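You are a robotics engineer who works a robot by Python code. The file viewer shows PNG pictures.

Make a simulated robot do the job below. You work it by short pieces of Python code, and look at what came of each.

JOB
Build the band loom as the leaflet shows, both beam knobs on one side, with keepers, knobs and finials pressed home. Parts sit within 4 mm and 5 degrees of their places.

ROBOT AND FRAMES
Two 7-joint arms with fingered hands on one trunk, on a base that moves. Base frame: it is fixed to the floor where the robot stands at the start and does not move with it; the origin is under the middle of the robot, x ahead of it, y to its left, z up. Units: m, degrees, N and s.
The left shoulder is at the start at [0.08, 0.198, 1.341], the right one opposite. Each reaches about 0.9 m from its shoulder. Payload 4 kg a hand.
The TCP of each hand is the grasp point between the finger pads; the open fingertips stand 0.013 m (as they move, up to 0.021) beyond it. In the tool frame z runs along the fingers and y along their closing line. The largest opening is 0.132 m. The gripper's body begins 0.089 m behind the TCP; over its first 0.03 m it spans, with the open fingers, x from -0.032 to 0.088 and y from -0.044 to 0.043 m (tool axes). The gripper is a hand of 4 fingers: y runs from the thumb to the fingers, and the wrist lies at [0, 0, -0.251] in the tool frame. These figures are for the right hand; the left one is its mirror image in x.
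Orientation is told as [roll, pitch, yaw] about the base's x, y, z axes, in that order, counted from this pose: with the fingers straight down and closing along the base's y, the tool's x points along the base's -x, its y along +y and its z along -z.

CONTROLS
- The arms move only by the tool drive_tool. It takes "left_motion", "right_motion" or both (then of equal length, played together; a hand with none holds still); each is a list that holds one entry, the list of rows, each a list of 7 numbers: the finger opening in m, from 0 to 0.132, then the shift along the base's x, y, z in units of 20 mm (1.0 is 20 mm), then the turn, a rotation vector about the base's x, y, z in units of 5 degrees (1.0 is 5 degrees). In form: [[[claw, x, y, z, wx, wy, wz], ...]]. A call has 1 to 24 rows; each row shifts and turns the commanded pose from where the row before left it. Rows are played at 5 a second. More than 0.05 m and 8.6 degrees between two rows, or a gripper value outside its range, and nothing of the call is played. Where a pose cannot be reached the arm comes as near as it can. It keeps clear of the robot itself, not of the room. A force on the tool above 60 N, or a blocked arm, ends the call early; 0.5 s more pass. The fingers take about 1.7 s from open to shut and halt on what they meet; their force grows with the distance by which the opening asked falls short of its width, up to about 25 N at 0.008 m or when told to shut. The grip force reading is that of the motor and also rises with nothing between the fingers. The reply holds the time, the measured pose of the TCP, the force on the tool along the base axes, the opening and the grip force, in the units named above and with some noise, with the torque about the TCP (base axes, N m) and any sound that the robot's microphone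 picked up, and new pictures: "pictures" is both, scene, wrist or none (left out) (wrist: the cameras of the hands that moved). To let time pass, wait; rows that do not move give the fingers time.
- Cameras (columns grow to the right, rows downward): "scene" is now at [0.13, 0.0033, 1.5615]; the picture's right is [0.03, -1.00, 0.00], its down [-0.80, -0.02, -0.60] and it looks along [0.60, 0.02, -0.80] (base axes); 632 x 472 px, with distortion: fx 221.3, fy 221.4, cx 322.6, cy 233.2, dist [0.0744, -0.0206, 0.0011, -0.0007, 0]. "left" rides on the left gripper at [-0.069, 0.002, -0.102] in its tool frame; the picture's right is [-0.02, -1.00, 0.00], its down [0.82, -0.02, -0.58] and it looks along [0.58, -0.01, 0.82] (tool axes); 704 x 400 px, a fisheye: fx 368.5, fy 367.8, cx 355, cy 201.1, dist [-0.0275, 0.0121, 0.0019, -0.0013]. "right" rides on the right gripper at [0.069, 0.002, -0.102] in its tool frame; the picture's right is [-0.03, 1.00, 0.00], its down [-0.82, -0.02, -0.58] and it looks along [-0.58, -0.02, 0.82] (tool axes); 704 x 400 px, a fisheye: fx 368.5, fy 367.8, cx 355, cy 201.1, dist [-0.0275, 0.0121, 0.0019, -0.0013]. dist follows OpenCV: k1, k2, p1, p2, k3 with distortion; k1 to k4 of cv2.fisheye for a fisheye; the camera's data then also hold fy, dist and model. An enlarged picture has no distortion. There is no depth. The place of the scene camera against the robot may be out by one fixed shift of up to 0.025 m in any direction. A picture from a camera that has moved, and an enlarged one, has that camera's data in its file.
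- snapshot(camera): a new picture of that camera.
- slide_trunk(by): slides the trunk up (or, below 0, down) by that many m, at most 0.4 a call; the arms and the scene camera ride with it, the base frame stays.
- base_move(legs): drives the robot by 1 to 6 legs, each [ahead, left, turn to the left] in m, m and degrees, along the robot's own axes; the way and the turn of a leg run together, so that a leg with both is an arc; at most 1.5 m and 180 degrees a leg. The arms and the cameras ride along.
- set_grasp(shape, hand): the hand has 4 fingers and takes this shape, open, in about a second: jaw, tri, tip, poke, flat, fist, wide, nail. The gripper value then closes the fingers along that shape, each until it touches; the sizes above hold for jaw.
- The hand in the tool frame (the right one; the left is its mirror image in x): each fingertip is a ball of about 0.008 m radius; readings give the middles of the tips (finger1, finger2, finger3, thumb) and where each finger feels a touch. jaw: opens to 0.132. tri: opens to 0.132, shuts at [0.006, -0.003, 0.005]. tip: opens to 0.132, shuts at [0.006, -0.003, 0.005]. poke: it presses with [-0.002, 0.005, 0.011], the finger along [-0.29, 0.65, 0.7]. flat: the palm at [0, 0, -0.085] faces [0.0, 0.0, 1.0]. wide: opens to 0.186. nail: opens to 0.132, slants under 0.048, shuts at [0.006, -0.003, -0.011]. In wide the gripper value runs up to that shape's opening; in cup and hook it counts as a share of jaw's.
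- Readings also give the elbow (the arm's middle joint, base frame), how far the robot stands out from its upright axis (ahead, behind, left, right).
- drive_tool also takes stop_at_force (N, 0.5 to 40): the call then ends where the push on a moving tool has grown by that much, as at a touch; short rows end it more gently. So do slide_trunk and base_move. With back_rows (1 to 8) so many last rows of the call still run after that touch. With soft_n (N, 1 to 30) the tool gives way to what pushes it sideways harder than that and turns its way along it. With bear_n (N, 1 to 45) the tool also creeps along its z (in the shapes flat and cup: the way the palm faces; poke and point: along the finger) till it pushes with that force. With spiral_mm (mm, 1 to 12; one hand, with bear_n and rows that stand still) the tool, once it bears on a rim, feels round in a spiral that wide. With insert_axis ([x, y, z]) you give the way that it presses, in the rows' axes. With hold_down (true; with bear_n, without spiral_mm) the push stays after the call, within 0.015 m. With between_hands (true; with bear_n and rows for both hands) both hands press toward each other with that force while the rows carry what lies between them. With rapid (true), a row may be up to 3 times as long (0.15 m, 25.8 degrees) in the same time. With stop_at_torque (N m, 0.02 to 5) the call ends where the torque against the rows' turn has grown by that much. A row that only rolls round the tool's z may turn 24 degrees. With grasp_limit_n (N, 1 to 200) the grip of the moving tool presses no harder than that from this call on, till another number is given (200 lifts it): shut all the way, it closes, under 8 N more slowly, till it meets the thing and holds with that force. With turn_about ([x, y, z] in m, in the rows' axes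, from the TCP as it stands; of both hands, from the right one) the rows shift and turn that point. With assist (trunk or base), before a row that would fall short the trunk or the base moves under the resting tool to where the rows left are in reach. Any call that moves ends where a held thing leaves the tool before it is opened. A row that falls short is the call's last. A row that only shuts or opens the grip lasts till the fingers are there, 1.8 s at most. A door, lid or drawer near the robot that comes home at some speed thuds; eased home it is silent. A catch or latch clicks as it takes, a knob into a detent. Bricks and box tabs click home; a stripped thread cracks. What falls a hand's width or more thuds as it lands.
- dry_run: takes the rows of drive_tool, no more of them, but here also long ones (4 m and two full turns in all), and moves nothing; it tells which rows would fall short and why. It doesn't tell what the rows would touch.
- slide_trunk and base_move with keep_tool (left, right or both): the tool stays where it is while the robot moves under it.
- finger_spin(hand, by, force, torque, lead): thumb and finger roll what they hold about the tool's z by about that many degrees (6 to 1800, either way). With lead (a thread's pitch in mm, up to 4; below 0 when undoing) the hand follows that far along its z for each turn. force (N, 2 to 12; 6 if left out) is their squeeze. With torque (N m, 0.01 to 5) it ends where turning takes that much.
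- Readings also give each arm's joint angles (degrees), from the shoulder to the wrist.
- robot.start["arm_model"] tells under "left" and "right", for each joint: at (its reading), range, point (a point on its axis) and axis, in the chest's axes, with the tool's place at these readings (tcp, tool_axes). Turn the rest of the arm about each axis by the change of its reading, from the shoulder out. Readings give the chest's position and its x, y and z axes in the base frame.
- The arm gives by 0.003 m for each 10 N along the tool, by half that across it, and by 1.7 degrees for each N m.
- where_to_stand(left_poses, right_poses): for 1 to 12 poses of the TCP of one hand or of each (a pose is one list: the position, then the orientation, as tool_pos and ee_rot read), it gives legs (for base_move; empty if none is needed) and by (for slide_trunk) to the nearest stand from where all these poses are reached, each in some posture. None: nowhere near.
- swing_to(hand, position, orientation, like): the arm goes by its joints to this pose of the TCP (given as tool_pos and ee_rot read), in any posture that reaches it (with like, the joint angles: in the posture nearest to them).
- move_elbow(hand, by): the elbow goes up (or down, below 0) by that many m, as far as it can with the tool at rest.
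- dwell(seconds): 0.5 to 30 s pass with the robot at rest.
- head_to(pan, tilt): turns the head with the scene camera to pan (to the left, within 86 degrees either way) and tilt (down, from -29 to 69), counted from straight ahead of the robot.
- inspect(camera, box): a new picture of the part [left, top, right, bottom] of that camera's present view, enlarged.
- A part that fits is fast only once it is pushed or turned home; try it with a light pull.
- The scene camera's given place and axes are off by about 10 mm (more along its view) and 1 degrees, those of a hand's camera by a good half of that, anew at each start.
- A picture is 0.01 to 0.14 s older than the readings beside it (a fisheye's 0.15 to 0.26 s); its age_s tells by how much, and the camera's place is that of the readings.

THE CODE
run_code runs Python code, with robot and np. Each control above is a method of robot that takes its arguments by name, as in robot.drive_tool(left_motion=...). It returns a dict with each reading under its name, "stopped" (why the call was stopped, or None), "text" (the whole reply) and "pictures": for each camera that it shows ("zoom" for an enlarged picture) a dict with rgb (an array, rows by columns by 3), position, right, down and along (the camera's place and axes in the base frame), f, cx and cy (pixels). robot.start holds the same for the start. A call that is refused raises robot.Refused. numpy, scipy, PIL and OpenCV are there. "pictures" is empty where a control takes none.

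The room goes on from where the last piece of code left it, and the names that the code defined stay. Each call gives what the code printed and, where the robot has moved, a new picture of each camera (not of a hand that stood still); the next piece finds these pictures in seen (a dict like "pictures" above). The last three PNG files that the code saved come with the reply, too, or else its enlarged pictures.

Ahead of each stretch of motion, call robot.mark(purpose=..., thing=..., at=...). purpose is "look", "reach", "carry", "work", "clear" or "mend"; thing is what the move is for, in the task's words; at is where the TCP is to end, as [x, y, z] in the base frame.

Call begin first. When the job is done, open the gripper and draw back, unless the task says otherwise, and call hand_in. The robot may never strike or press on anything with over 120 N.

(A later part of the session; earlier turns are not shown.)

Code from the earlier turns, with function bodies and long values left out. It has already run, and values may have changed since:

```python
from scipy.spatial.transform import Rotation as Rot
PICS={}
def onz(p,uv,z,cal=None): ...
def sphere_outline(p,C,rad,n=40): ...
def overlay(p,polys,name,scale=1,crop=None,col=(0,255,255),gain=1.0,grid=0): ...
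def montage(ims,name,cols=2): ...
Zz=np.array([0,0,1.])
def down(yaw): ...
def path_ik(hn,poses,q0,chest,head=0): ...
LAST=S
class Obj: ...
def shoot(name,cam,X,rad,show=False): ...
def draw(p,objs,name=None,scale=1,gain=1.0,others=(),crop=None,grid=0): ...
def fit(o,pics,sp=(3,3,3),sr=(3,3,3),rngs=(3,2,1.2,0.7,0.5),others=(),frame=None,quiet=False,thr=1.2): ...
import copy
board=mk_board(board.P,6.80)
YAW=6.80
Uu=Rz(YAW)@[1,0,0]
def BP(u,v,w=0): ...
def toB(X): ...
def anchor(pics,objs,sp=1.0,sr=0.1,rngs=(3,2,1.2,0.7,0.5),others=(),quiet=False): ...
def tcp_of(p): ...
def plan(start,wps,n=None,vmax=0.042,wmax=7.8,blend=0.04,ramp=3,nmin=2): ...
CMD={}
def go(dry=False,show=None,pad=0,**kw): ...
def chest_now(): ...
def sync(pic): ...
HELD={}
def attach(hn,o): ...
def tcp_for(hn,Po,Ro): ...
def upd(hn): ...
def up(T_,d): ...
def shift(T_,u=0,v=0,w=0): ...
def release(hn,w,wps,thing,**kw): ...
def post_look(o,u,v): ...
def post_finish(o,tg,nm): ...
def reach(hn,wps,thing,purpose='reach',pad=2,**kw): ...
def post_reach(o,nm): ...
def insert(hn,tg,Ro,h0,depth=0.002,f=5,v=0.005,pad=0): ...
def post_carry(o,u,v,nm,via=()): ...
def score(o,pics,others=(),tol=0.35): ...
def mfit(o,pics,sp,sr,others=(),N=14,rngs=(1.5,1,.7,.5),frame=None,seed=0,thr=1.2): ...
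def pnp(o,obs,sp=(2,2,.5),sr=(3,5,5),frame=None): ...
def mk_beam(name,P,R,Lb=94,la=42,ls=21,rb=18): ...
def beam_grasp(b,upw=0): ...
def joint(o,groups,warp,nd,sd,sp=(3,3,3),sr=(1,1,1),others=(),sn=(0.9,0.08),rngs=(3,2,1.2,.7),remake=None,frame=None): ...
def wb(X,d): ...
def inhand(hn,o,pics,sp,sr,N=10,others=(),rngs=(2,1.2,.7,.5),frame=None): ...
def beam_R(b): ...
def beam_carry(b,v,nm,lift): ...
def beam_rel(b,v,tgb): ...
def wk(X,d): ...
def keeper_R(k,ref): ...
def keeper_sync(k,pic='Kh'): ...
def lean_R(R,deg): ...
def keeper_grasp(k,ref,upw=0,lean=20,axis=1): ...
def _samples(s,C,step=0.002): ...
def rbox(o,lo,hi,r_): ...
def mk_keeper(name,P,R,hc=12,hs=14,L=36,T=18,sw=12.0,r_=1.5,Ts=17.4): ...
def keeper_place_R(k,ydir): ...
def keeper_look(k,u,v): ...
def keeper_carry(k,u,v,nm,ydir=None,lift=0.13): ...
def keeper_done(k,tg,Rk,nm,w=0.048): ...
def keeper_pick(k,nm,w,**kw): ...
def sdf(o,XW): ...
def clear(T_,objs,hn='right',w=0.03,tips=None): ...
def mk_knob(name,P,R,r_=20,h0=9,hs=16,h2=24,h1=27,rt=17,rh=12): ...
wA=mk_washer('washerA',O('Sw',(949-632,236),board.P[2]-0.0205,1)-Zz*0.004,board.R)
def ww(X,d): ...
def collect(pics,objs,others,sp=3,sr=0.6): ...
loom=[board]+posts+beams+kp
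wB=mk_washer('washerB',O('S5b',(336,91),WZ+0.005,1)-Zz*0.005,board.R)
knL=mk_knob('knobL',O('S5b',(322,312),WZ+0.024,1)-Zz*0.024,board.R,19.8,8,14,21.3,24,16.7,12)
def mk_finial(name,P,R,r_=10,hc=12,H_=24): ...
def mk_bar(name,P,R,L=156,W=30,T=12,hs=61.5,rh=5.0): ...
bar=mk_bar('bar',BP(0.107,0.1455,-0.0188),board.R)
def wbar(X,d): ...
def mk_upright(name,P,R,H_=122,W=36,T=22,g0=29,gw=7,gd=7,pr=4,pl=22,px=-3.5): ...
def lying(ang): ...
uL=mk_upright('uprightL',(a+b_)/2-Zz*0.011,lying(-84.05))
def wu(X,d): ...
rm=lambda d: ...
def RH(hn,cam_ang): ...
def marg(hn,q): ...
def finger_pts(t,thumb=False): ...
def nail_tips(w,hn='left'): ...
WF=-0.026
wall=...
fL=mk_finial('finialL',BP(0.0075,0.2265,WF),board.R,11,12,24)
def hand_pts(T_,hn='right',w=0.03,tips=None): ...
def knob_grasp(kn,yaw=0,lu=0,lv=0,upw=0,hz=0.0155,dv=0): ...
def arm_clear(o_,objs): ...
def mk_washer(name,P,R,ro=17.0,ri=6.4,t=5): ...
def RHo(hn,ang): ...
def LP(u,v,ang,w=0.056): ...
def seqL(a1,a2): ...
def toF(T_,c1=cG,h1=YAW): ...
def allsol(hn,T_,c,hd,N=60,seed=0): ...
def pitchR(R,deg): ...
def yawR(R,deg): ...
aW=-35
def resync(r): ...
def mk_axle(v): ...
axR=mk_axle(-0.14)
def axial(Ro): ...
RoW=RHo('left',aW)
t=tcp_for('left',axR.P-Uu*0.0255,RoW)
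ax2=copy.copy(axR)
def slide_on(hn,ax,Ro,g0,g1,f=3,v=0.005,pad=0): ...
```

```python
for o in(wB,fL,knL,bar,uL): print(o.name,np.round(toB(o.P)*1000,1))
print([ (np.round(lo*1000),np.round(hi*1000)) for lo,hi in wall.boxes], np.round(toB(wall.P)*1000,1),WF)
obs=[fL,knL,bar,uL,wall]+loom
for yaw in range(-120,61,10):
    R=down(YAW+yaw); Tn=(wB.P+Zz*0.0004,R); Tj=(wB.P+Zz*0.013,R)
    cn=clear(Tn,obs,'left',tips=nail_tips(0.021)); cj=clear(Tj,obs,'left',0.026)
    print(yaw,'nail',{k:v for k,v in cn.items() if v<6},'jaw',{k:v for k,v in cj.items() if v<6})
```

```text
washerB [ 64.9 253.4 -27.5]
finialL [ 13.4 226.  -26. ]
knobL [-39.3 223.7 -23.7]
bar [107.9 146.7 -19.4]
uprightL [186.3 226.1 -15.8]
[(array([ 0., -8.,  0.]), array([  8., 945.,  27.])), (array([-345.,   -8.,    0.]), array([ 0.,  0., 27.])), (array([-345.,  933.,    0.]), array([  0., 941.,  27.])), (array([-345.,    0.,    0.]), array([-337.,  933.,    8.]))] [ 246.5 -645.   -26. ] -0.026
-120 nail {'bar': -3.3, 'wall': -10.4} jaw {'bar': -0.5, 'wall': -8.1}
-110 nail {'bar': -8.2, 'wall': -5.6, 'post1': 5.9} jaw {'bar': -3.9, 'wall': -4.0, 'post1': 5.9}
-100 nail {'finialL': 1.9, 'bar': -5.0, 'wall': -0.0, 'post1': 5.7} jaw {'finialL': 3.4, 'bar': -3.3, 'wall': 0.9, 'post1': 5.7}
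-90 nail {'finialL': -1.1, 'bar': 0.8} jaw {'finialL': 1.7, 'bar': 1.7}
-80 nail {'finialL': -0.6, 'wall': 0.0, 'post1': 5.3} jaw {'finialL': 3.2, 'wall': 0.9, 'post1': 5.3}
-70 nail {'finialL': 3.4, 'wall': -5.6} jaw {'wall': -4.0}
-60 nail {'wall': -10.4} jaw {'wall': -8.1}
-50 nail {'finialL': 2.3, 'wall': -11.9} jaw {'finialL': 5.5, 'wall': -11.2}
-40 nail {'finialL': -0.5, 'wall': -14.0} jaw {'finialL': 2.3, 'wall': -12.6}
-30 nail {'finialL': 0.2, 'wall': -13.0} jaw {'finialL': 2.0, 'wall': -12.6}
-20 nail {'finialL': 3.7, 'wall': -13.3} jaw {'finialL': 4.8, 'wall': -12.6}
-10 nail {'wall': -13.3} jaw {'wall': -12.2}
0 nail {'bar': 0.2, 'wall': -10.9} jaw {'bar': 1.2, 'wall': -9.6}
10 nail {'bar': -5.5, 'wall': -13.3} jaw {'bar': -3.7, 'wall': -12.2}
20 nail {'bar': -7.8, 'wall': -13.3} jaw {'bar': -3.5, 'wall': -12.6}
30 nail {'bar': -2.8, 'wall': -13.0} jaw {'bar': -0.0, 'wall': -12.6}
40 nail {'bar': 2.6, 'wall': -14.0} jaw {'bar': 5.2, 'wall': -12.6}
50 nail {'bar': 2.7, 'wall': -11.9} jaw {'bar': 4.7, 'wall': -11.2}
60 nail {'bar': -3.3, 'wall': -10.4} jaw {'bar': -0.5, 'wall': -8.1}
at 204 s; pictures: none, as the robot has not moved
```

```python
def path_clear(hn,ps,objs,tips=None,w=0.03,skip=0):
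    m={}
    for i,T_ in enumerate(ps[skip:]):
        for k,v in clear(T_,objs,hn,w,tips).items():
            if k not in m or v<m[k][0]: m[k]=(v,i+skip)
    return m
def arm_path(hn,ps,objs):
    c,hd=chest_now(); o=path_ik(hn,ps,LAST[hn+'_joint angles'],c,hd)
    print(' worst',round(1000*max(a[2] for a in o),1),'min margin',round(min(marg(hn,a[0]) for a in o)),'arm clear',min(arm_clear(a,objs) for a in o),'end q',np.round(o[-1][0]),'max dq',np.round(max(abs(b[0]-a[0]).max() for a,b in zip(o,o[1:]))))
    return o
RB=down(YAW-90); tB=(BP(0.0649,0.255,-0.026),RB)
wps=[shift(CMD['left'],u=-0.05),(BP(-0.06,0.06,0.15),pitchR(RH('left',-60),40)),up(tB,0.125),up(tB,0.05)]
ps=plan(CMD['left'],wps,blend=[0.02,0.1,0.04])
print(len(ps),path_clear('left',ps,obs,tips=nail_tips(0.023),skip=2)); o=arm_path('left',ps+[tB],loom)
go(left=dict(poses=ps),dry=True)
```

```text
19 {'k3': (28.6, 11), 'wall': (29.2, 18), 'k2': (26.6, 18)}
 worst 0.2 min margin 1 arm clear 67 end q [  15.   51.   27.   21.   42. -123.   27.] max dq 20.0
left rows 19 worst 0.2 end q [  15.   53.   33.   18.   47. -130.   32.]
every row is in reach
left fingertips at the last pose, as now bent (base frame): [[0.596, 0.419, 0.948], [0.59, 0.455, 0.948], [0.564, 0.452, 0.948], [0.567, 0.415, 0.948]]
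at 204 s; pictures: scene
```

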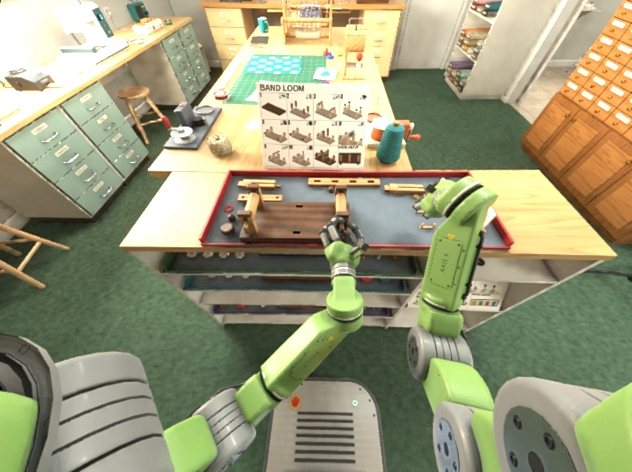

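```python
wps[0]=shift(CMD['left'],u=-0.06)
ps=plan(CMD['left'],wps,blend=[0.02,0.1,0.04]); print(path_clear('left',ps,obs,tips=nail_tips(0.023),skip=2))
wA.P=axR.P-Uu*0.001
robot.mark(purpose='clear',thing='washer',at=list(map(float,wps[0][0]))); HELD.pop('left')
r=go(left=dict(poses=[CMD['left']]+ps[:2],claw=0.023)) if False else None
robot.mark(purpose='reach',thing='second washer',at=list(map(float,tB[0])))
r=go(left=dict(poses=[CMD['left']]+ps,claw=0.023),pad=2)
shoot('wB1','left',wB.P,0.04); shoot('wB1w','left',wB.P+Zz*0.01,0.11)
draw('wB1',[wB,fL,bar],'a.png',gain=1.8); draw('wB1w',loom+[wB,fL,bar,wall,knL],'b.png',gain=1.8)
shoot('sA','scene',axR.P,0.05); draw('sA',[],'c.png',gain=1.3)
```

```text
{'k3': (28.6, 11), 'wall': (29.2, 18), 'k2': (26.6, 18)}
t=210.0 stopped=None
 left: P=[0.5795, 0.4332, 0.9368] rot=[0.0, -0.5, -83.1] F=[0.1, -0.1, 0.2] T=[0.0, 0.0, 0.01] w=0.0223 g=0.0 q=[15.3, 52.5, 29.1, 23.9, 49.7, -133.5, 34.4]
  left_mean force: [0.14, 0.17, -0.04]
  right_mean force: [-0.01, 0.09, -0.13]
  right_touch: [[0.0143, 0.0132, 0.0042], [-0.0151, 0.0137, 0.0039], [-0.0144, -0.0125, 0.0045], [0.0152, -0.0121, 0.004]]
  left joints allow a turn about the tool's z of: [210.0, -140.0]
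  left in board mm [ 67.3 253.2  24.7] minus aim mm [ 2.4 -1.8  0.7] deg [-0.5 -0.   0.1]
at 210 s; pictures: scene, left, a.png, b.png, c.png
```

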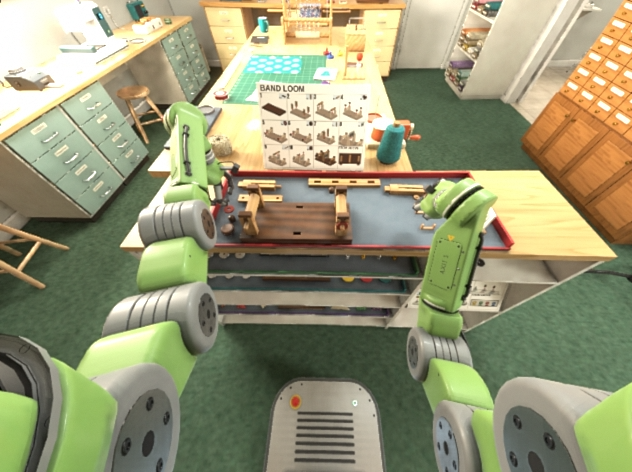

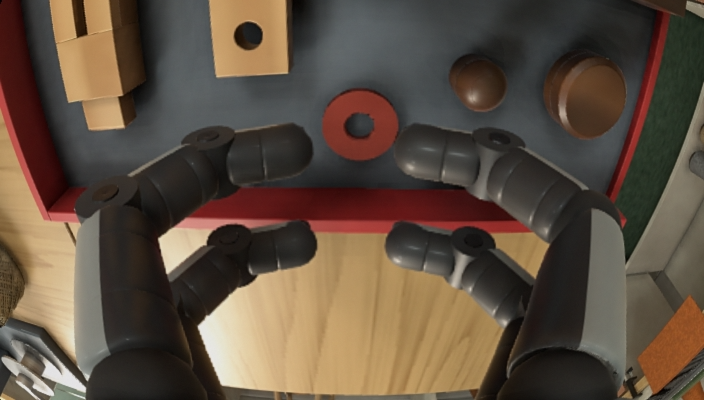

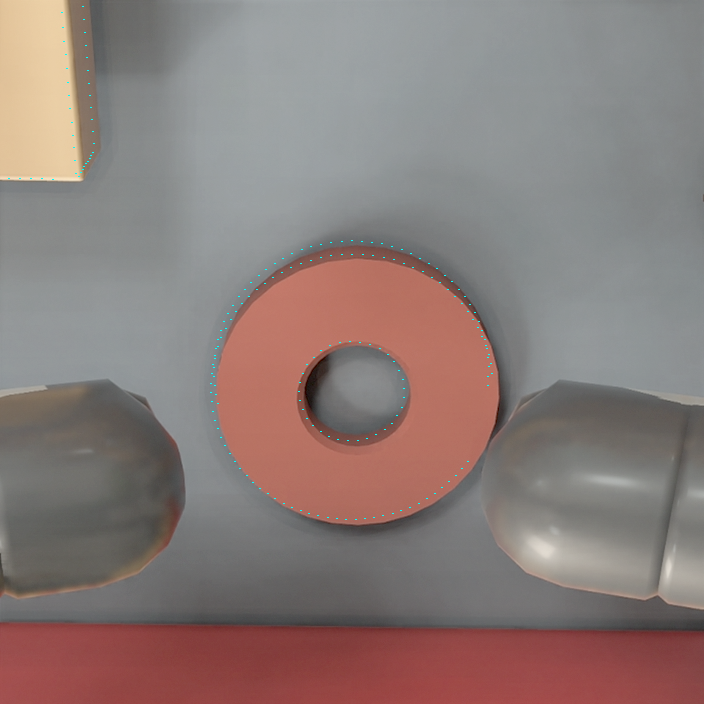

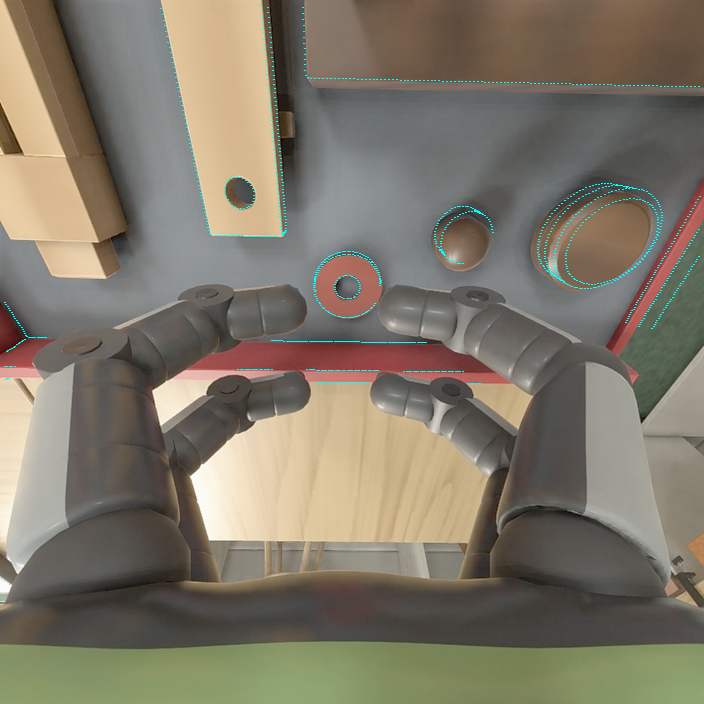

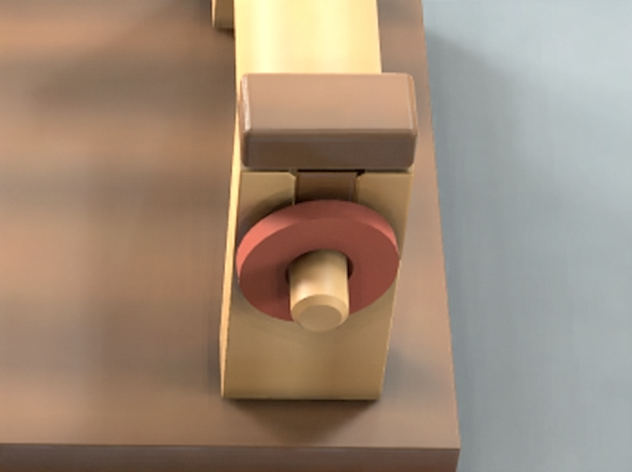

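```python
shoot('wB1f','left',fL.P+Zz*0.01,0.03); shoot('wB1k','left',knL.P+Zz*0.01,0.035); shoot('wB1b','left',BP(0.1,0.2,-0.01),0.05)
anchor(['wB1w','wB1b'],[board,bar],sp=1.5,sr=0.15); sync('wB1')
mfit(wB,['wB1'],(1.5,1.5,1.0),(0.01,0.01,0.01),N=8); print('wB',np.round(toB(wB.P)*1000,1))
mfit(knL,['wB1k'],(1.5,1.5,1.0),(0.01,0.01,0.01),N=8); print('knL',np.round(toB(knL.P)*1000,1))
montage([draw('wB1',[wB],None,gain=1.8),draw('wB1f',[fL],None,gain=2,grid=50),draw('wB1k',[knL],None,gain=2),draw('wB1b',[bar,board],None,gain=1.5)],'a.png')
```

```text
anchor ('left', 210.0) board axes mm [ 0.44 -0.28  0.05] deg [ 0.03 -0.05  0.01] n 339 med 0.05
 sync left true-cmd mm [ 3.04 -0.45  2.39] deg [-0.28  0.02  0.12]
   score 0.92 mm [-0.2   0.12  0.81] deg [0. 0. 0.]
   score 0.918 mm [-0.2   0.12  0.8 ] deg [0. 0. 0.]
   score 0.913 mm [-0.2   0.14  0.76] deg [ 0.01 -0.    0.  ]
wB [ 64.7 253.5 -26.7]
   score 0.602 mm [ 2.64  1.27 -0.5 ] deg [-0.01 -0.    0.  ]
   score 0.595 mm [ 2.73  1.24 -0.34] deg [-0.    0.01  0.01]
   score 0.592 mm [ 2.59  1.28 -0.48] deg [ 0.01 -0.    0.  ]
knL [-36.7 225.  -24.2]
at 210 s; pictures: a.png
```

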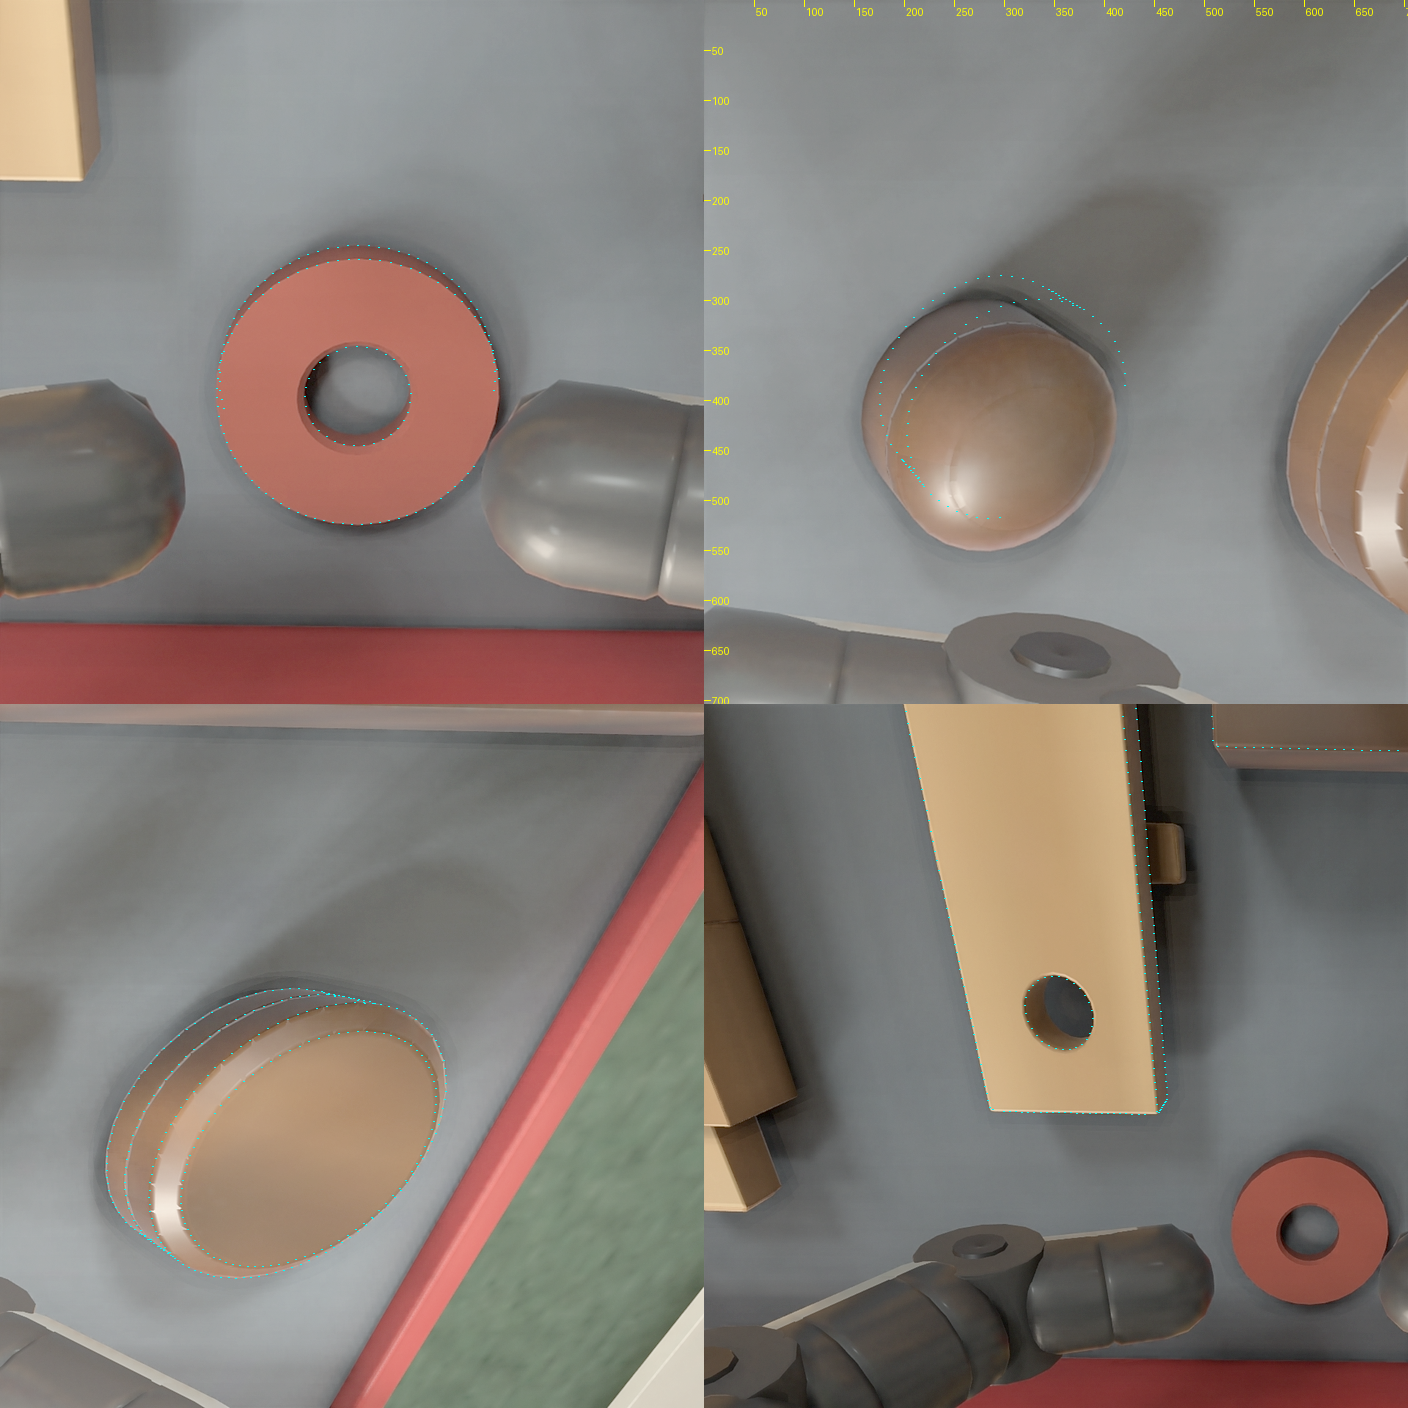

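```python
def mk_fin(name,P,R,r_=10,hc=12,hd=10):
    o=Obj(name,P,R); o.cyl(r_,0,hc); o.dims=(r_,hc,hd)
    for a in(15,30,45,60,75): o.cyls.append((r_*np.cos(np.radians(a))/1000,0,(hc+hd*np.sin(np.radians(a)))/1000,np.zeros(2)))
    return o
res=[]
for r_ in(9.5,10,10.5,11):
  for hc in(10,12,14,16):
    o=mk_fin('finialL',BP(0.0155,0.2285,-0.0262),board.R,r_,hc); fit(o,['wB1f'],(2,2,0.01),(0.01,)*3,rngs=(2,1.2,.7,.5),quiet=True); res.append((score(o,['wB1f']),r_,hc,o))
res.sort(key=lambda a:-a[0])
for a in res[:5]: print(round(a[0],3),a[1:3],np.round(toB(a[3].P)*1000,1))
o=res[0][3]
def dome(o,hd):
    r_,hc,_=o.dims; L=[]
    for a in np.radians([0,20,40,55,70,80]):
        t=np.linspace(0,2*np.pi,40); L.append(o.W(np.c_[r_*np.cos(a)*np.cos(t),r_*np.cos(a)*np.sin(t),0*t+hc+hd*np.sin(a)]/1000))
    return L
montage([draw('wB1f',[o],None,gain=2,crop=(120,250,470,600),scale=1.8),overlay('wB1f',dome(o,o.dims[0]),None,gain=2,crop=(120,250,470,600),scale=1.8)],'a.png')
```

```text
0.824 (11, 12) [ 15.  228.4 -26.2]
0.772 (11, 16) [ 15.  228.3 -26.2]
0.655 (11, 14) [ 15.  228.4 -26.2]
0.614 (10.5, 16) [ 16.6 227.1 -26.2]
0.609 (11, 10) [ 14.8 228.5 -26.2]
at 210 s; pictures: a.png
```

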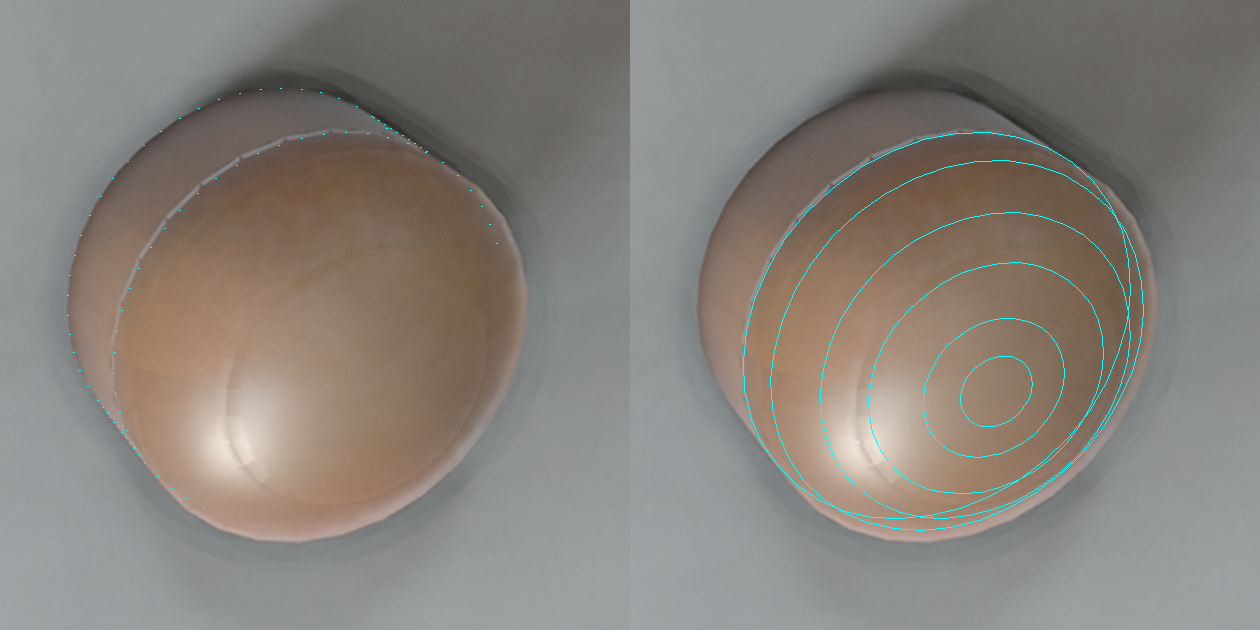

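```python
fL=mk_fin('finialL',o.P,board.R,11,13,11)
shoot('wB1g','left',CMD['left'][0]+CMD['left'][1]@[-0.018,-0.035,-0.02],0.04)
P,R=tcp_of('wB1g'); p=PICS['wB1g']; L=[]
print(LAST['left_fingertips'])
for i,t in enumerate(np.array(LAST['left_fingertips'])):
    f=finger_pts(t,i==3)
    for a,r_ in((f[3],.008),(f[2],.0095),(f[1],.011)): L.append(sphere_outline(p,P+R@a,r_))
overlay(p,L,'a.png',gain=2,grid=50,scale=1.3)
```

```text
[[-0.0178, 0.0193, -0.0108], [0.0177, 0.0197, -0.011], [0.0188, -0.0193, -0.0106], [-0.0196, -0.0199, -0.0099]]
at 210 s; pictures: a.png
```

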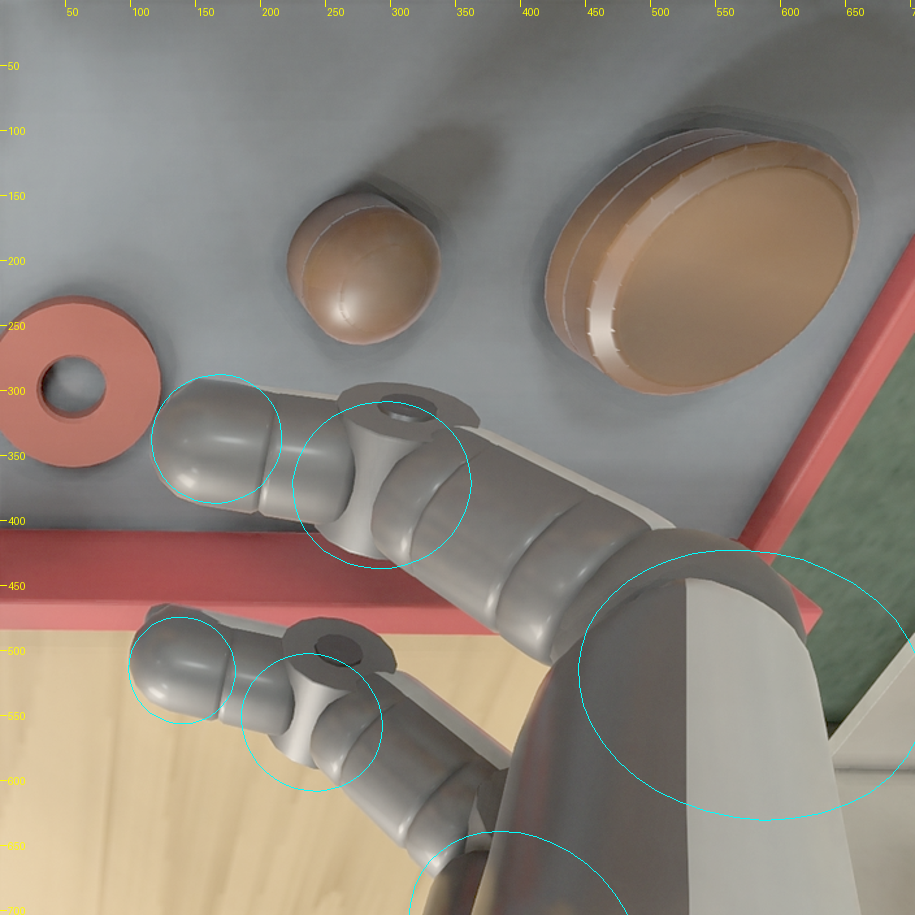

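```python
def nail_pts(T_,w):
    out=[]
    for i,t in enumerate(nail_tips(w)):
        f=finger_pts(np.array(t),False); f[2][2]=-0.022
        for a,b_,r0,r1 in((f[1],f[2],.0098,.0093),(f[2],f[3],.0085,.008)): out+=[np.r_[a+(b_-a)*s,r0+(r1-r0)*s] for s in np.linspace(0,1,8)]
    out=np.array(out); return T_[0]+out[:,:3]@T_[1].T,out[:,3]
def fin_sdf(o,X):
    Y=(X-o.P)@o.R; z=np.clip(Y[:,2],0,0.013); return np.linalg.norm(Y-np.c_[0*z,0*z,z],axis=1)-0.0111
res=[]
for yaw in range(-104,-69,2):
  R=down(YAW+yaw)
  for du in np.arange(-1,4.1,.5):
    for dv in np.arange(-3,3.1,.5):
      for w in(0.017,0.019,0.021,0.023,0.025):
        T_=(BP(0.0647+du/1000,0.2535+dv/1000,-0.0265),R); tp=T_[0]+np.array(nail_tips(w))@R.T
        mt=(np.linalg.norm((tp-wB.P)[:,:2],axis=1).min()-0.0228)*1000
        if mt<0: continue
        X,r_=nail_pts(T_,w); cf=(fin_sdf(fL,X)-r_).min()*1000; cb=(sdf(bar,X)-r_).min()*1000; cw=(sdf(wall,X)-r_).min()*1000
        res.append((min(mt,cf,cb,cw),yaw,du,dv,w,round(mt,1),round(cf,1),round(cb,1),round(cw,1)))
res.sort(key=lambda a:-a[0])
for a in res[:12]: print(np.round(a,3))
```

```text
[  1.325 -76.      1.     -3.      0.023   1.3     1.7     5.6     1.3  ]
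[  1.224 -80.      0.      0.      0.017   1.4     1.5     7.      1.2  ]
[  1.212 -76.      0.5    -3.      0.023   1.4     1.2     5.7     1.3  ]
[  1.198 -78.      1.     -1.5     0.021   1.2     1.4     6.3     1.2  ]
[  1.129 -76.      2.     -3.      0.025   1.2     1.7     5.4     1.1  ]
[  1.129 -76.      1.5    -3.      0.025   1.7     1.3     5.5     1.1  ]
[  1.1   -82.      3.5     0.5     0.023   1.1     1.4     6.4     1.5  ]
[  1.068 -82.      0.5     0.      0.017   1.1     1.3     6.1     2.4  ]
[  1.065 -80.     -0.5     0.      0.017   1.1     1.1     7.1     1.2  ]
[  1.062 -80.      3.5    -0.5     0.025   1.1     1.1     6.2     1.1  ]
[  1.062 -80.      0.5     0.      0.019   1.7     1.1     7.      1.1  ]
[  1.062 -80.      1.      0.      0.019   1.3     1.5     6.9     1.1  ]
at 210 s; pictures: none, as the robot has not moved
```

```python
p=PICS['wB1']
for uv in[(30,623),(350,626),(680,629)]: print('wall foot',np.round(toB(onz(p,uv,BP(0,0,-0.0265)[2]))*1000,1))
p=PICS['wB1w']
shoot('wB1t','left',BP(0.065,0.29,-0.01),0.03); overlay('wB1t',[np.array([BP(0.0,v,w),BP(0.13,v,w)]) for v,w in((0.288,-0.0265),(0.288,0.001),(0.296,0.001))],'a.png',gain=1.8,grid=50)
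```

```text
wall foot [108.9 289.3 -26.5]
wall foot [ 64.7 289.1 -26.5]
wall foot [ 18.8 288.9 -26.5]
at 210 s; pictures: a.png
```

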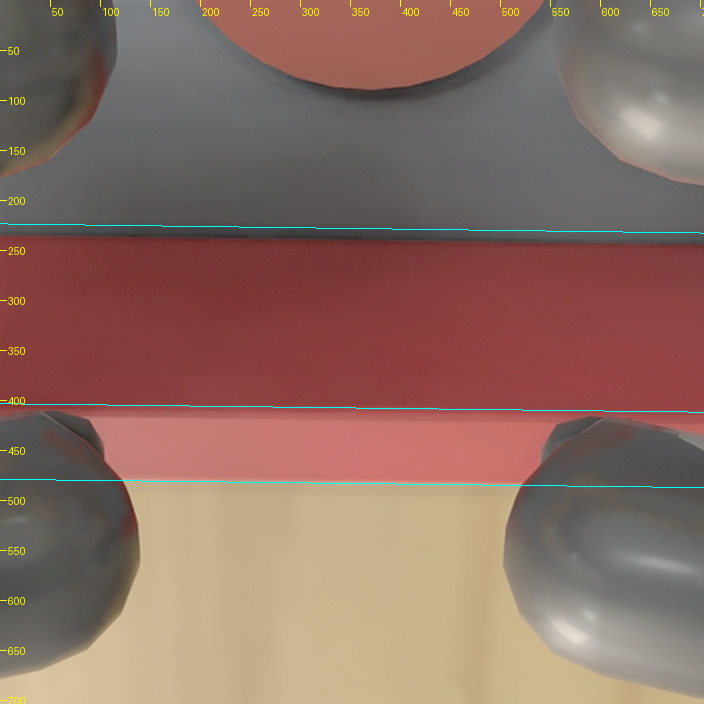

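```python
RB=down(YAW-79); tB=(BP(0.0647+0.0007,0.2535-0.0003,-0.0265),RB)
print(clear(tB,loom,'left',tips=nail_tips(0.019)))
robot.mark(purpose='reach',thing='second washer',at=list(map(float,tB[0])))
r=go(left=dict(wps=[up(tB,0.022)],claw=0.019,vmax=0.015,wmax=4,ramp=1),pad=3)
shoot('wB2','left',wB.P,0.03); shoot('wB2f','left',fL.P+Zz*0.01,0.025); shoot('wB2b','left',BP(0.105,0.21,-0.01),0.03)
anchor(['wB2','wB2f','wB2b'],[wB,fL,bar],sp=1.5,sr=0.1); sync('wB2')
print(np.round((CMD['left'][0]-tB[0])@board.R*1000,2),r['left_fingertips'])
montage([draw('wB2',[wB],None,gain=1.8),draw('wB2f',[fL],None,gain=2)],'a.png')
```

```text
{'post1': 5.0, 'beam1': 17.9, 'k2': 7.2}
t=211.9 stopped=None
 left: P=[0.577, 0.4339, 0.9061] rot=[0.0, 0.0, -72.2] F=[-1.0, 0.6, -0.4] T=[-0.01, -0.04, 0.01] w=0.0186 g=0.1 q=[15.2, 49.7, 28.7, 24.2, 46.1, -128.4, 42.0]
  left_mean force: [-0.15, 0.02, -0.19]
  right_mean force: [-0.2, 0.04, -0.14]
  right_touch: [[0.0148, 0.0128, 0.0041], [-0.015, 0.0126, 0.0039], [-0.0146, -0.0128, 0.0049], [0.0154, -0.0133, 0.0034]]
  left joints allow a turn about the tool's z of: [220.0, -130.0]
  left in board mm [ 64.9 254.2  -6. ] minus aim mm [-0.5  1.  -1.5] deg [ 0. -0. -0.]
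anchor ('left', 211.9) board axes mm [ 0.44  0.34 -0.71] deg [0.01 0.03 0.02] n 212 med 0.06
 sync left true-cmd mm [ 0.46  0.35 -0.62] deg [-0.16 -0.03  0.02]
[ 0.46  0.35 21.38] [[-0.0181, 0.0172, -0.0106], [0.0184, 0.0177, -0.0114], [0.0177, -0.0174, -0.0112], [-0.0191, -0.0177, -0.0111]]
at 212 s; pictures: scene, left, a.png
```

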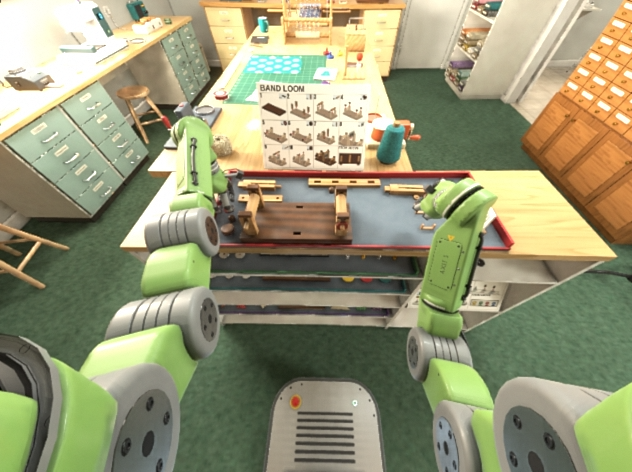

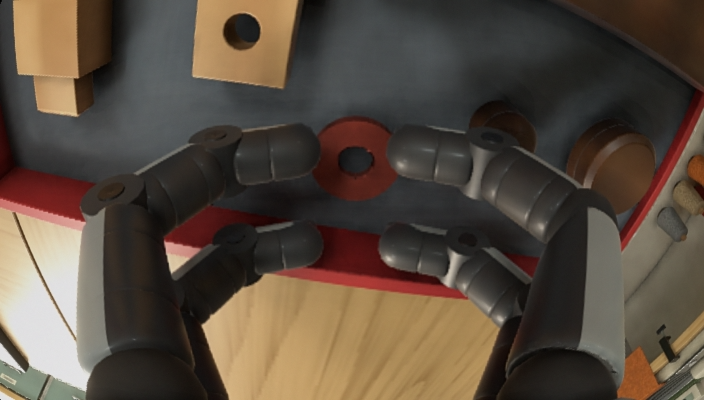

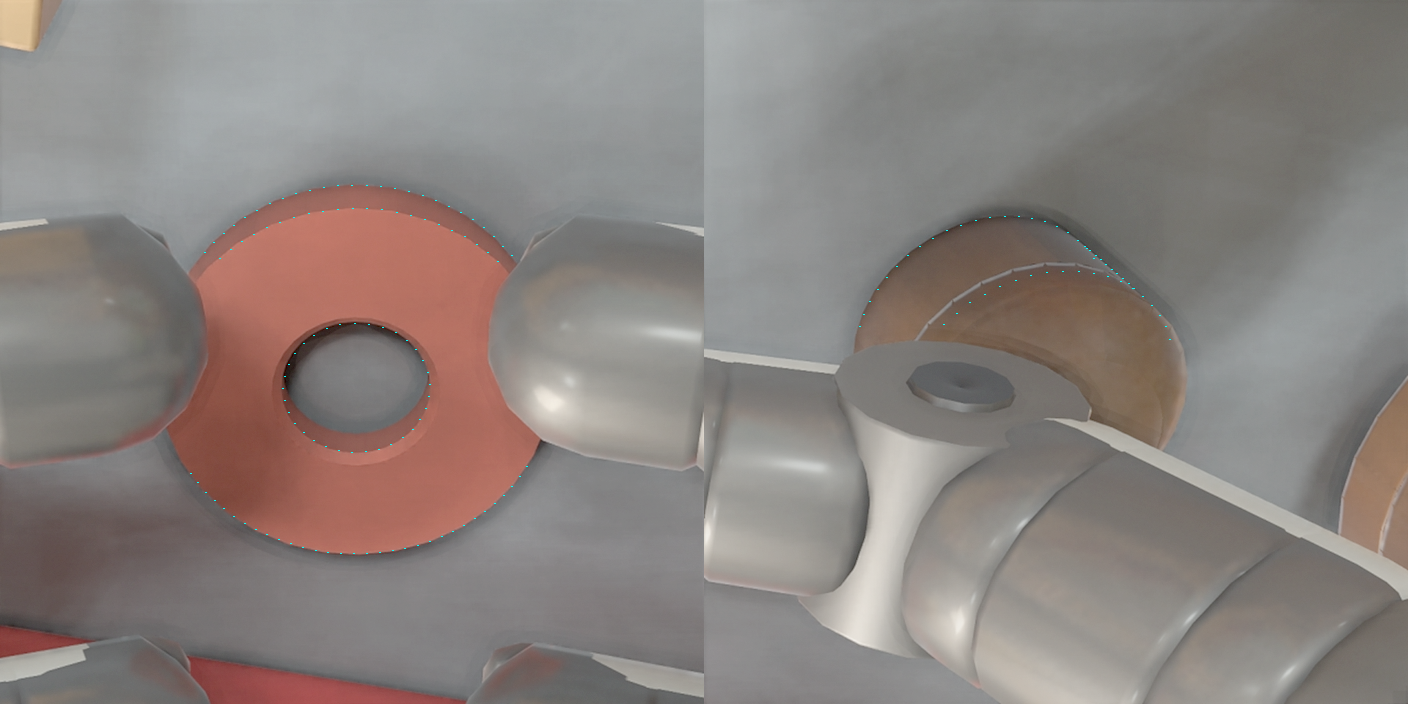

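```python
r=go(left=dict(wps=[up(tB,0.016),up(tB,-0.002)],claw=0.019,vmax=0.005,ramp=1,blend=0.002),stop_at_force=3,pad=2)
shoot('wB3','left',wB.P,0.03); shoot('wB3b','left',BP(0.105,0.21,-0.01),0.03); shoot('wB3f','left',fL.P+Zz*0.01,0.025)
anchor(['wB3','wB3b','wB3f'],[wB,bar,fL],sp=1.5,sr=0.1); sync('wB3')
print(np.round((CMD['left'][0]-tB[0])@board.R*1000,2),r['left_fingertips'])
montage([draw('wB3',[wB],None,gain=1.8),draw('wB3f',[fL],None,gain=2)],'a.png')
```

```text
t=214.0 stopped=None
 left: P=[0.5775, 0.4331, 0.8839] rot=[0.1, 0.3, -72.3] F=[0.4, -0.3, 1.3] T=[0.02, 0.01, -0.07] w=0.0186 g=0.1 q=[15.0, 48.7, 26.6, 25.4, 43.6, -125.1, 40.1]
  left_mean force: [0.67, -0.7, 1.31]
  left_touch: [None, [0.0173, 0.0155, -0.0025], None, [-0.019, -0.0163, -0.0029]]
  right_mean force: [0.32, 0.15, -0.02]
  right_touch: [[0.0152, 0.0135, 0.0037], [-0.0149, 0.0132, 0.0044], [-0.0141, -0.0129, 0.0038], [0.0146, -0.0136, 0.0037]]
  left joints allow a turn about the tool's z of: [220.0, -140.0]
  left in board mm [ 65.3 253.3 -28.2] minus aim mm [-0.1  0.1  0.3] deg [ 0.31 -0.04 -0.1 ]
anchor ('left', 214.0) board axes mm [ 0.96 -0.94 -1.17] deg [0.01 0.04 0.08] n 203 med 0.08
 sync left true-cmd mm [-0.58 -0.24  1.7 ] deg [ 0.41  0.08 -0.04]
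[-0.58 -0.24 -0.3 ] [[-0.0181, 0.0172, -0.0106], [0.0184, 0.0177, -0.0114], [0.0177, -0.0174, -0.0112], [-0.0186, -0.0169, -0.0104]]
at 214 s; pictures: scene, left, a.png
```

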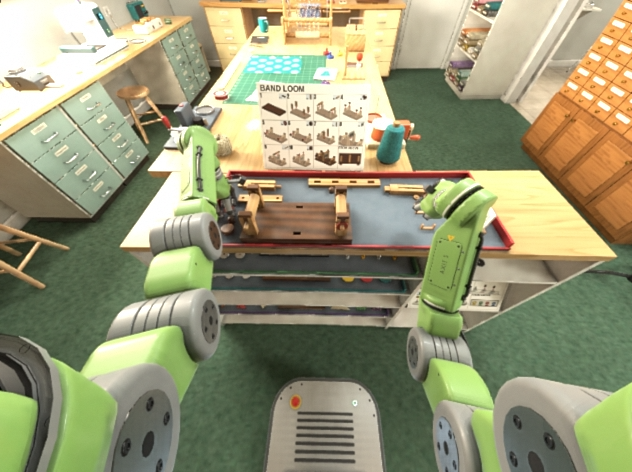

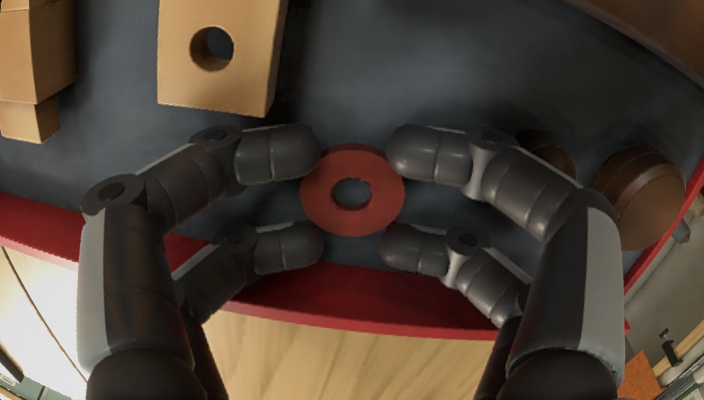

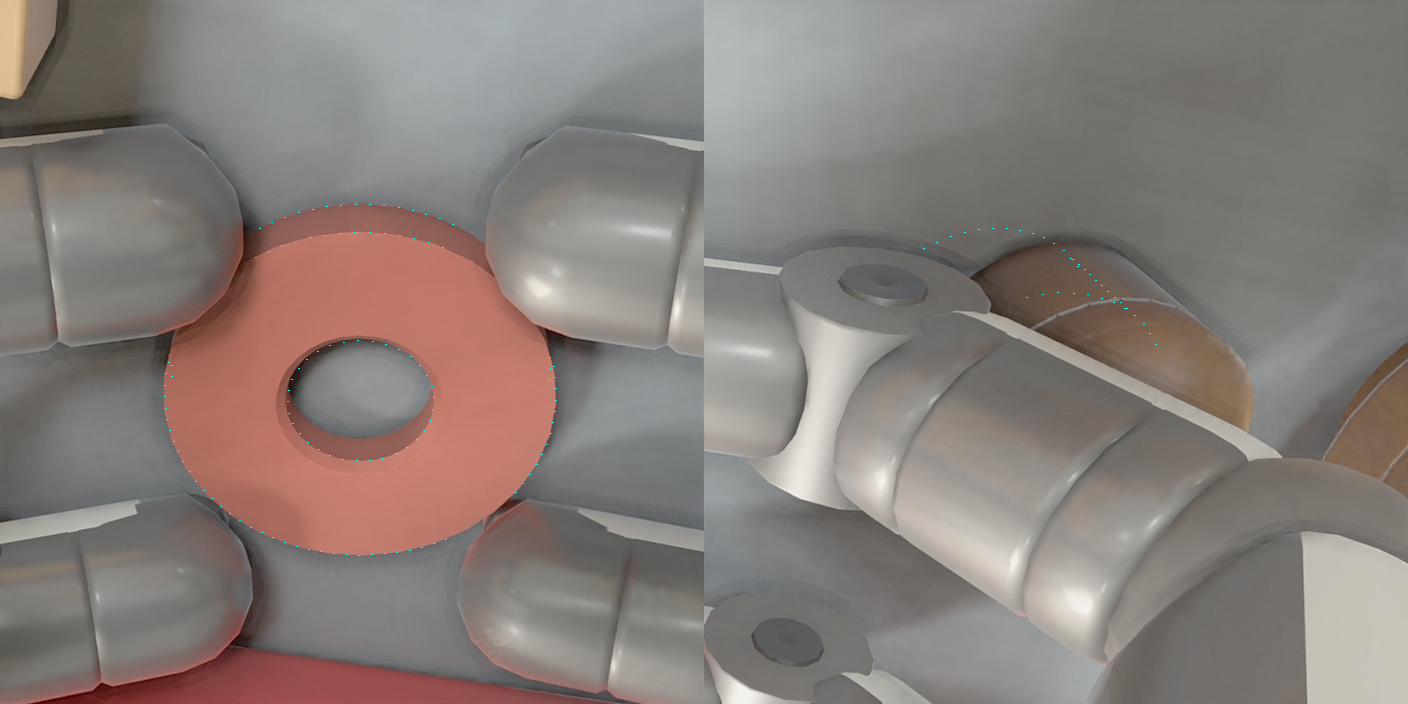

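```python
r=go(left=dict(poses=[CMD['left']]*5,claw=0.0),grasp_limit_n=5,bear_n=3)
print(r['left_fingertips'])
shoot('wB4','left',wB.P,0.025); shoot('wB4b','left',BP(0.105,0.21,-0.01),0.03)
anchor(['wB4','wB4b'],[bar],sp=1.0,sr=0.1); sync('wB4')
mfit(wB,['wB4'],(1.5,1.5,0.6),(1.5,1.5,0.01),N=8); attach('left',wB)
draw('wB4',[wB],'a.png',gain=1.8)
```

```text
t=215.9 stopped=None
 left: P=[0.5777, 0.4335, 0.8836] rot=[0.1, 0.3, -72.3] F=[0.9, 0.6, 3.6] T=[0.04, 0.03, -0.04] w=0.0117 g=4.7 q=[15.0, 48.9, 26.3, 25.4, 43.4, -124.9, 39.9]
  left_mean force: [0.87, -0.5, 3.01]
  left_touch: [[-0.0145, 0.0097, -0.0044], [0.014, 0.0094, -0.0043], [0.014, -0.0103, -0.0037], [-0.0129, -0.0084, -0.0058]]
  right_mean force: [0.08, 0.16, -0.21]
  right_touch: [[0.0145, 0.012, 0.0039], [-0.0146, 0.0132, 0.0037], [-0.0155, -0.0134, 0.0038], [0.0153, -0.0122, 0.0041]]
  left joints allow a turn about the tool's z of: [220.0, -140.0]
  left in board mm [ 65.5 253.7 -28.5] minus aim mm [ 0.7  0.7 -1.7] deg [-0.09 -0.12 -0.06]
[[-0.0185, 0.0131, -0.0117], [0.0186, 0.0142, -0.0108], [0.0183, -0.0135, -0.0115], [-0.0193, -0.0132, -0.0119]]
anchor ('left', 215.9) board axes mm [ 0.95 -0.71 -1.51] deg [-0.02 -0.01  0.01] n 99 med 0.02
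 sync left true-cmd mm [-0.24 -0.19  0.99] deg [ 0.11  0.03 -0.01]
   score 0.924 mm [ 0.15  0.46 -0.1 ] deg [-0.18 -0.08 -0.  ]
   score 0.923 mm [ 0.13  0.51 -0.17] deg [-0.01  0.04  0.  ]
   score 0.921 mm [ 0.15  0.5  -0.17] deg [-0.28 -0.27  0.  ]
 in hand mm [ 0.56 -0.35 -0.76]
at 216 s; pictures: scene, left, a.png
```

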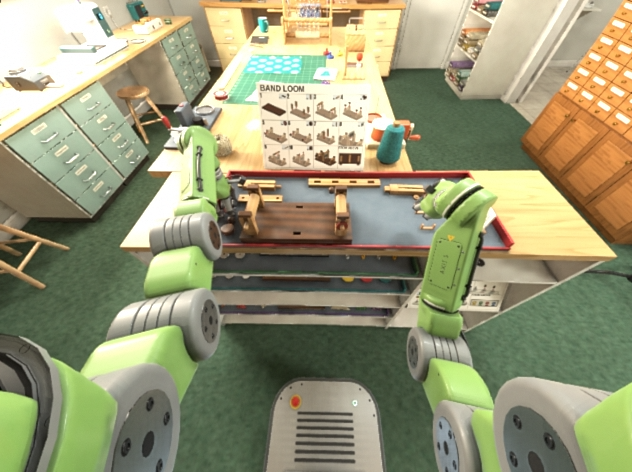

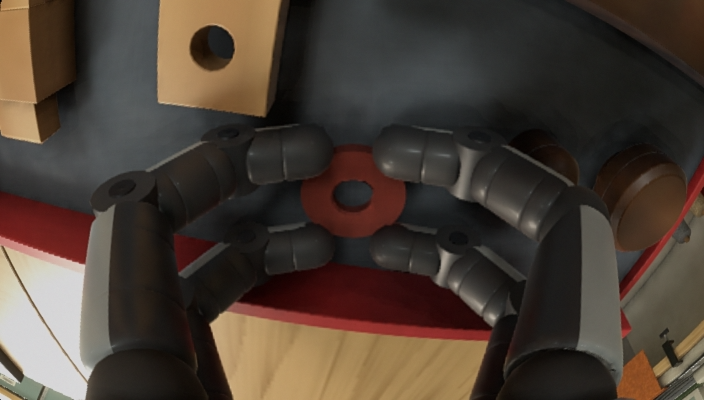

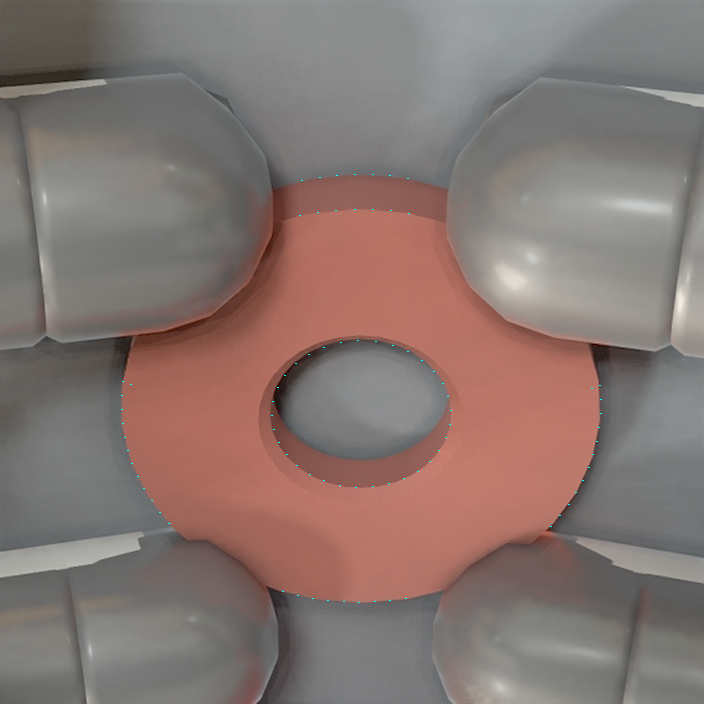

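```python
axL=mk_axle(0.14); aB=-45; RoB=RHo('left',aB)
t=tcp_for('left',axL.P-Uu*0.029,RoB); T0=CMD['left']
lift=[up(T0,d) for d in(0.005,0.013,0.023,0.036)]
wps=[up(T0,0.08),(BP(-0.10,0.25,0.085),pitchR(RH('left',-62),35)),shift(t,u=-0.045,v=0.01),t]
ps=lift+plan(lift[-1],wps,blend=[0.03,0.06,0.025],vmax=0.035,ramp=2)
print(len(ps),path_clear('left',ps,loom+[fL,knL,bar,wall],tips=nail_tips(0.012),skip=4)); o=arm_path('left',ps,loom)
print([np.round(toB(p[0])*1000).tolist() for p in ps[-7:]])
go(left=dict(poses=ps),dry=True)
```

```text
21 {'post1': (27.4, 4), 'k2': (17.6, 4), 'wall': (22.4, 4), 'beam1': (17.2, 20)}
 worst 0.2 min margin 14 arm clear 64 end q [ 14. -48.  34. 114.  55. -20.   1.] max dq 18.0
[[-107.0, 223.0, 77.0], [-117.0, 207.0, 73.0], [-125.0, 188.0, 68.0], [-132.0, 169.0, 62.0], [-127.0, 148.0, 57.0], [-103.0, 142.0, 57.0], [-95.0, 140.0, 57.0]]
left rows 21 worst 0.2 end q [ 14. -48.  34. 114.  55. -20.   1.]
left hand would fall short: row 17, 18, 19 (row 17: the arm would meet the robot's body; short by 0.007 m and 2.0 degrees; the last pose is in reach with the trunk moved by -0.1 m; with assist the robot looks for a place from which the rows are in reach)
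left fingertips at the last pose, as now bent (base frame): [[0.421, 0.296, 0.989], [0.418, 0.322, 0.964], [0.42, 0.303, 0.944], [0.422, 0.277, 0.971]]
at 216 s; pictures: scene
```

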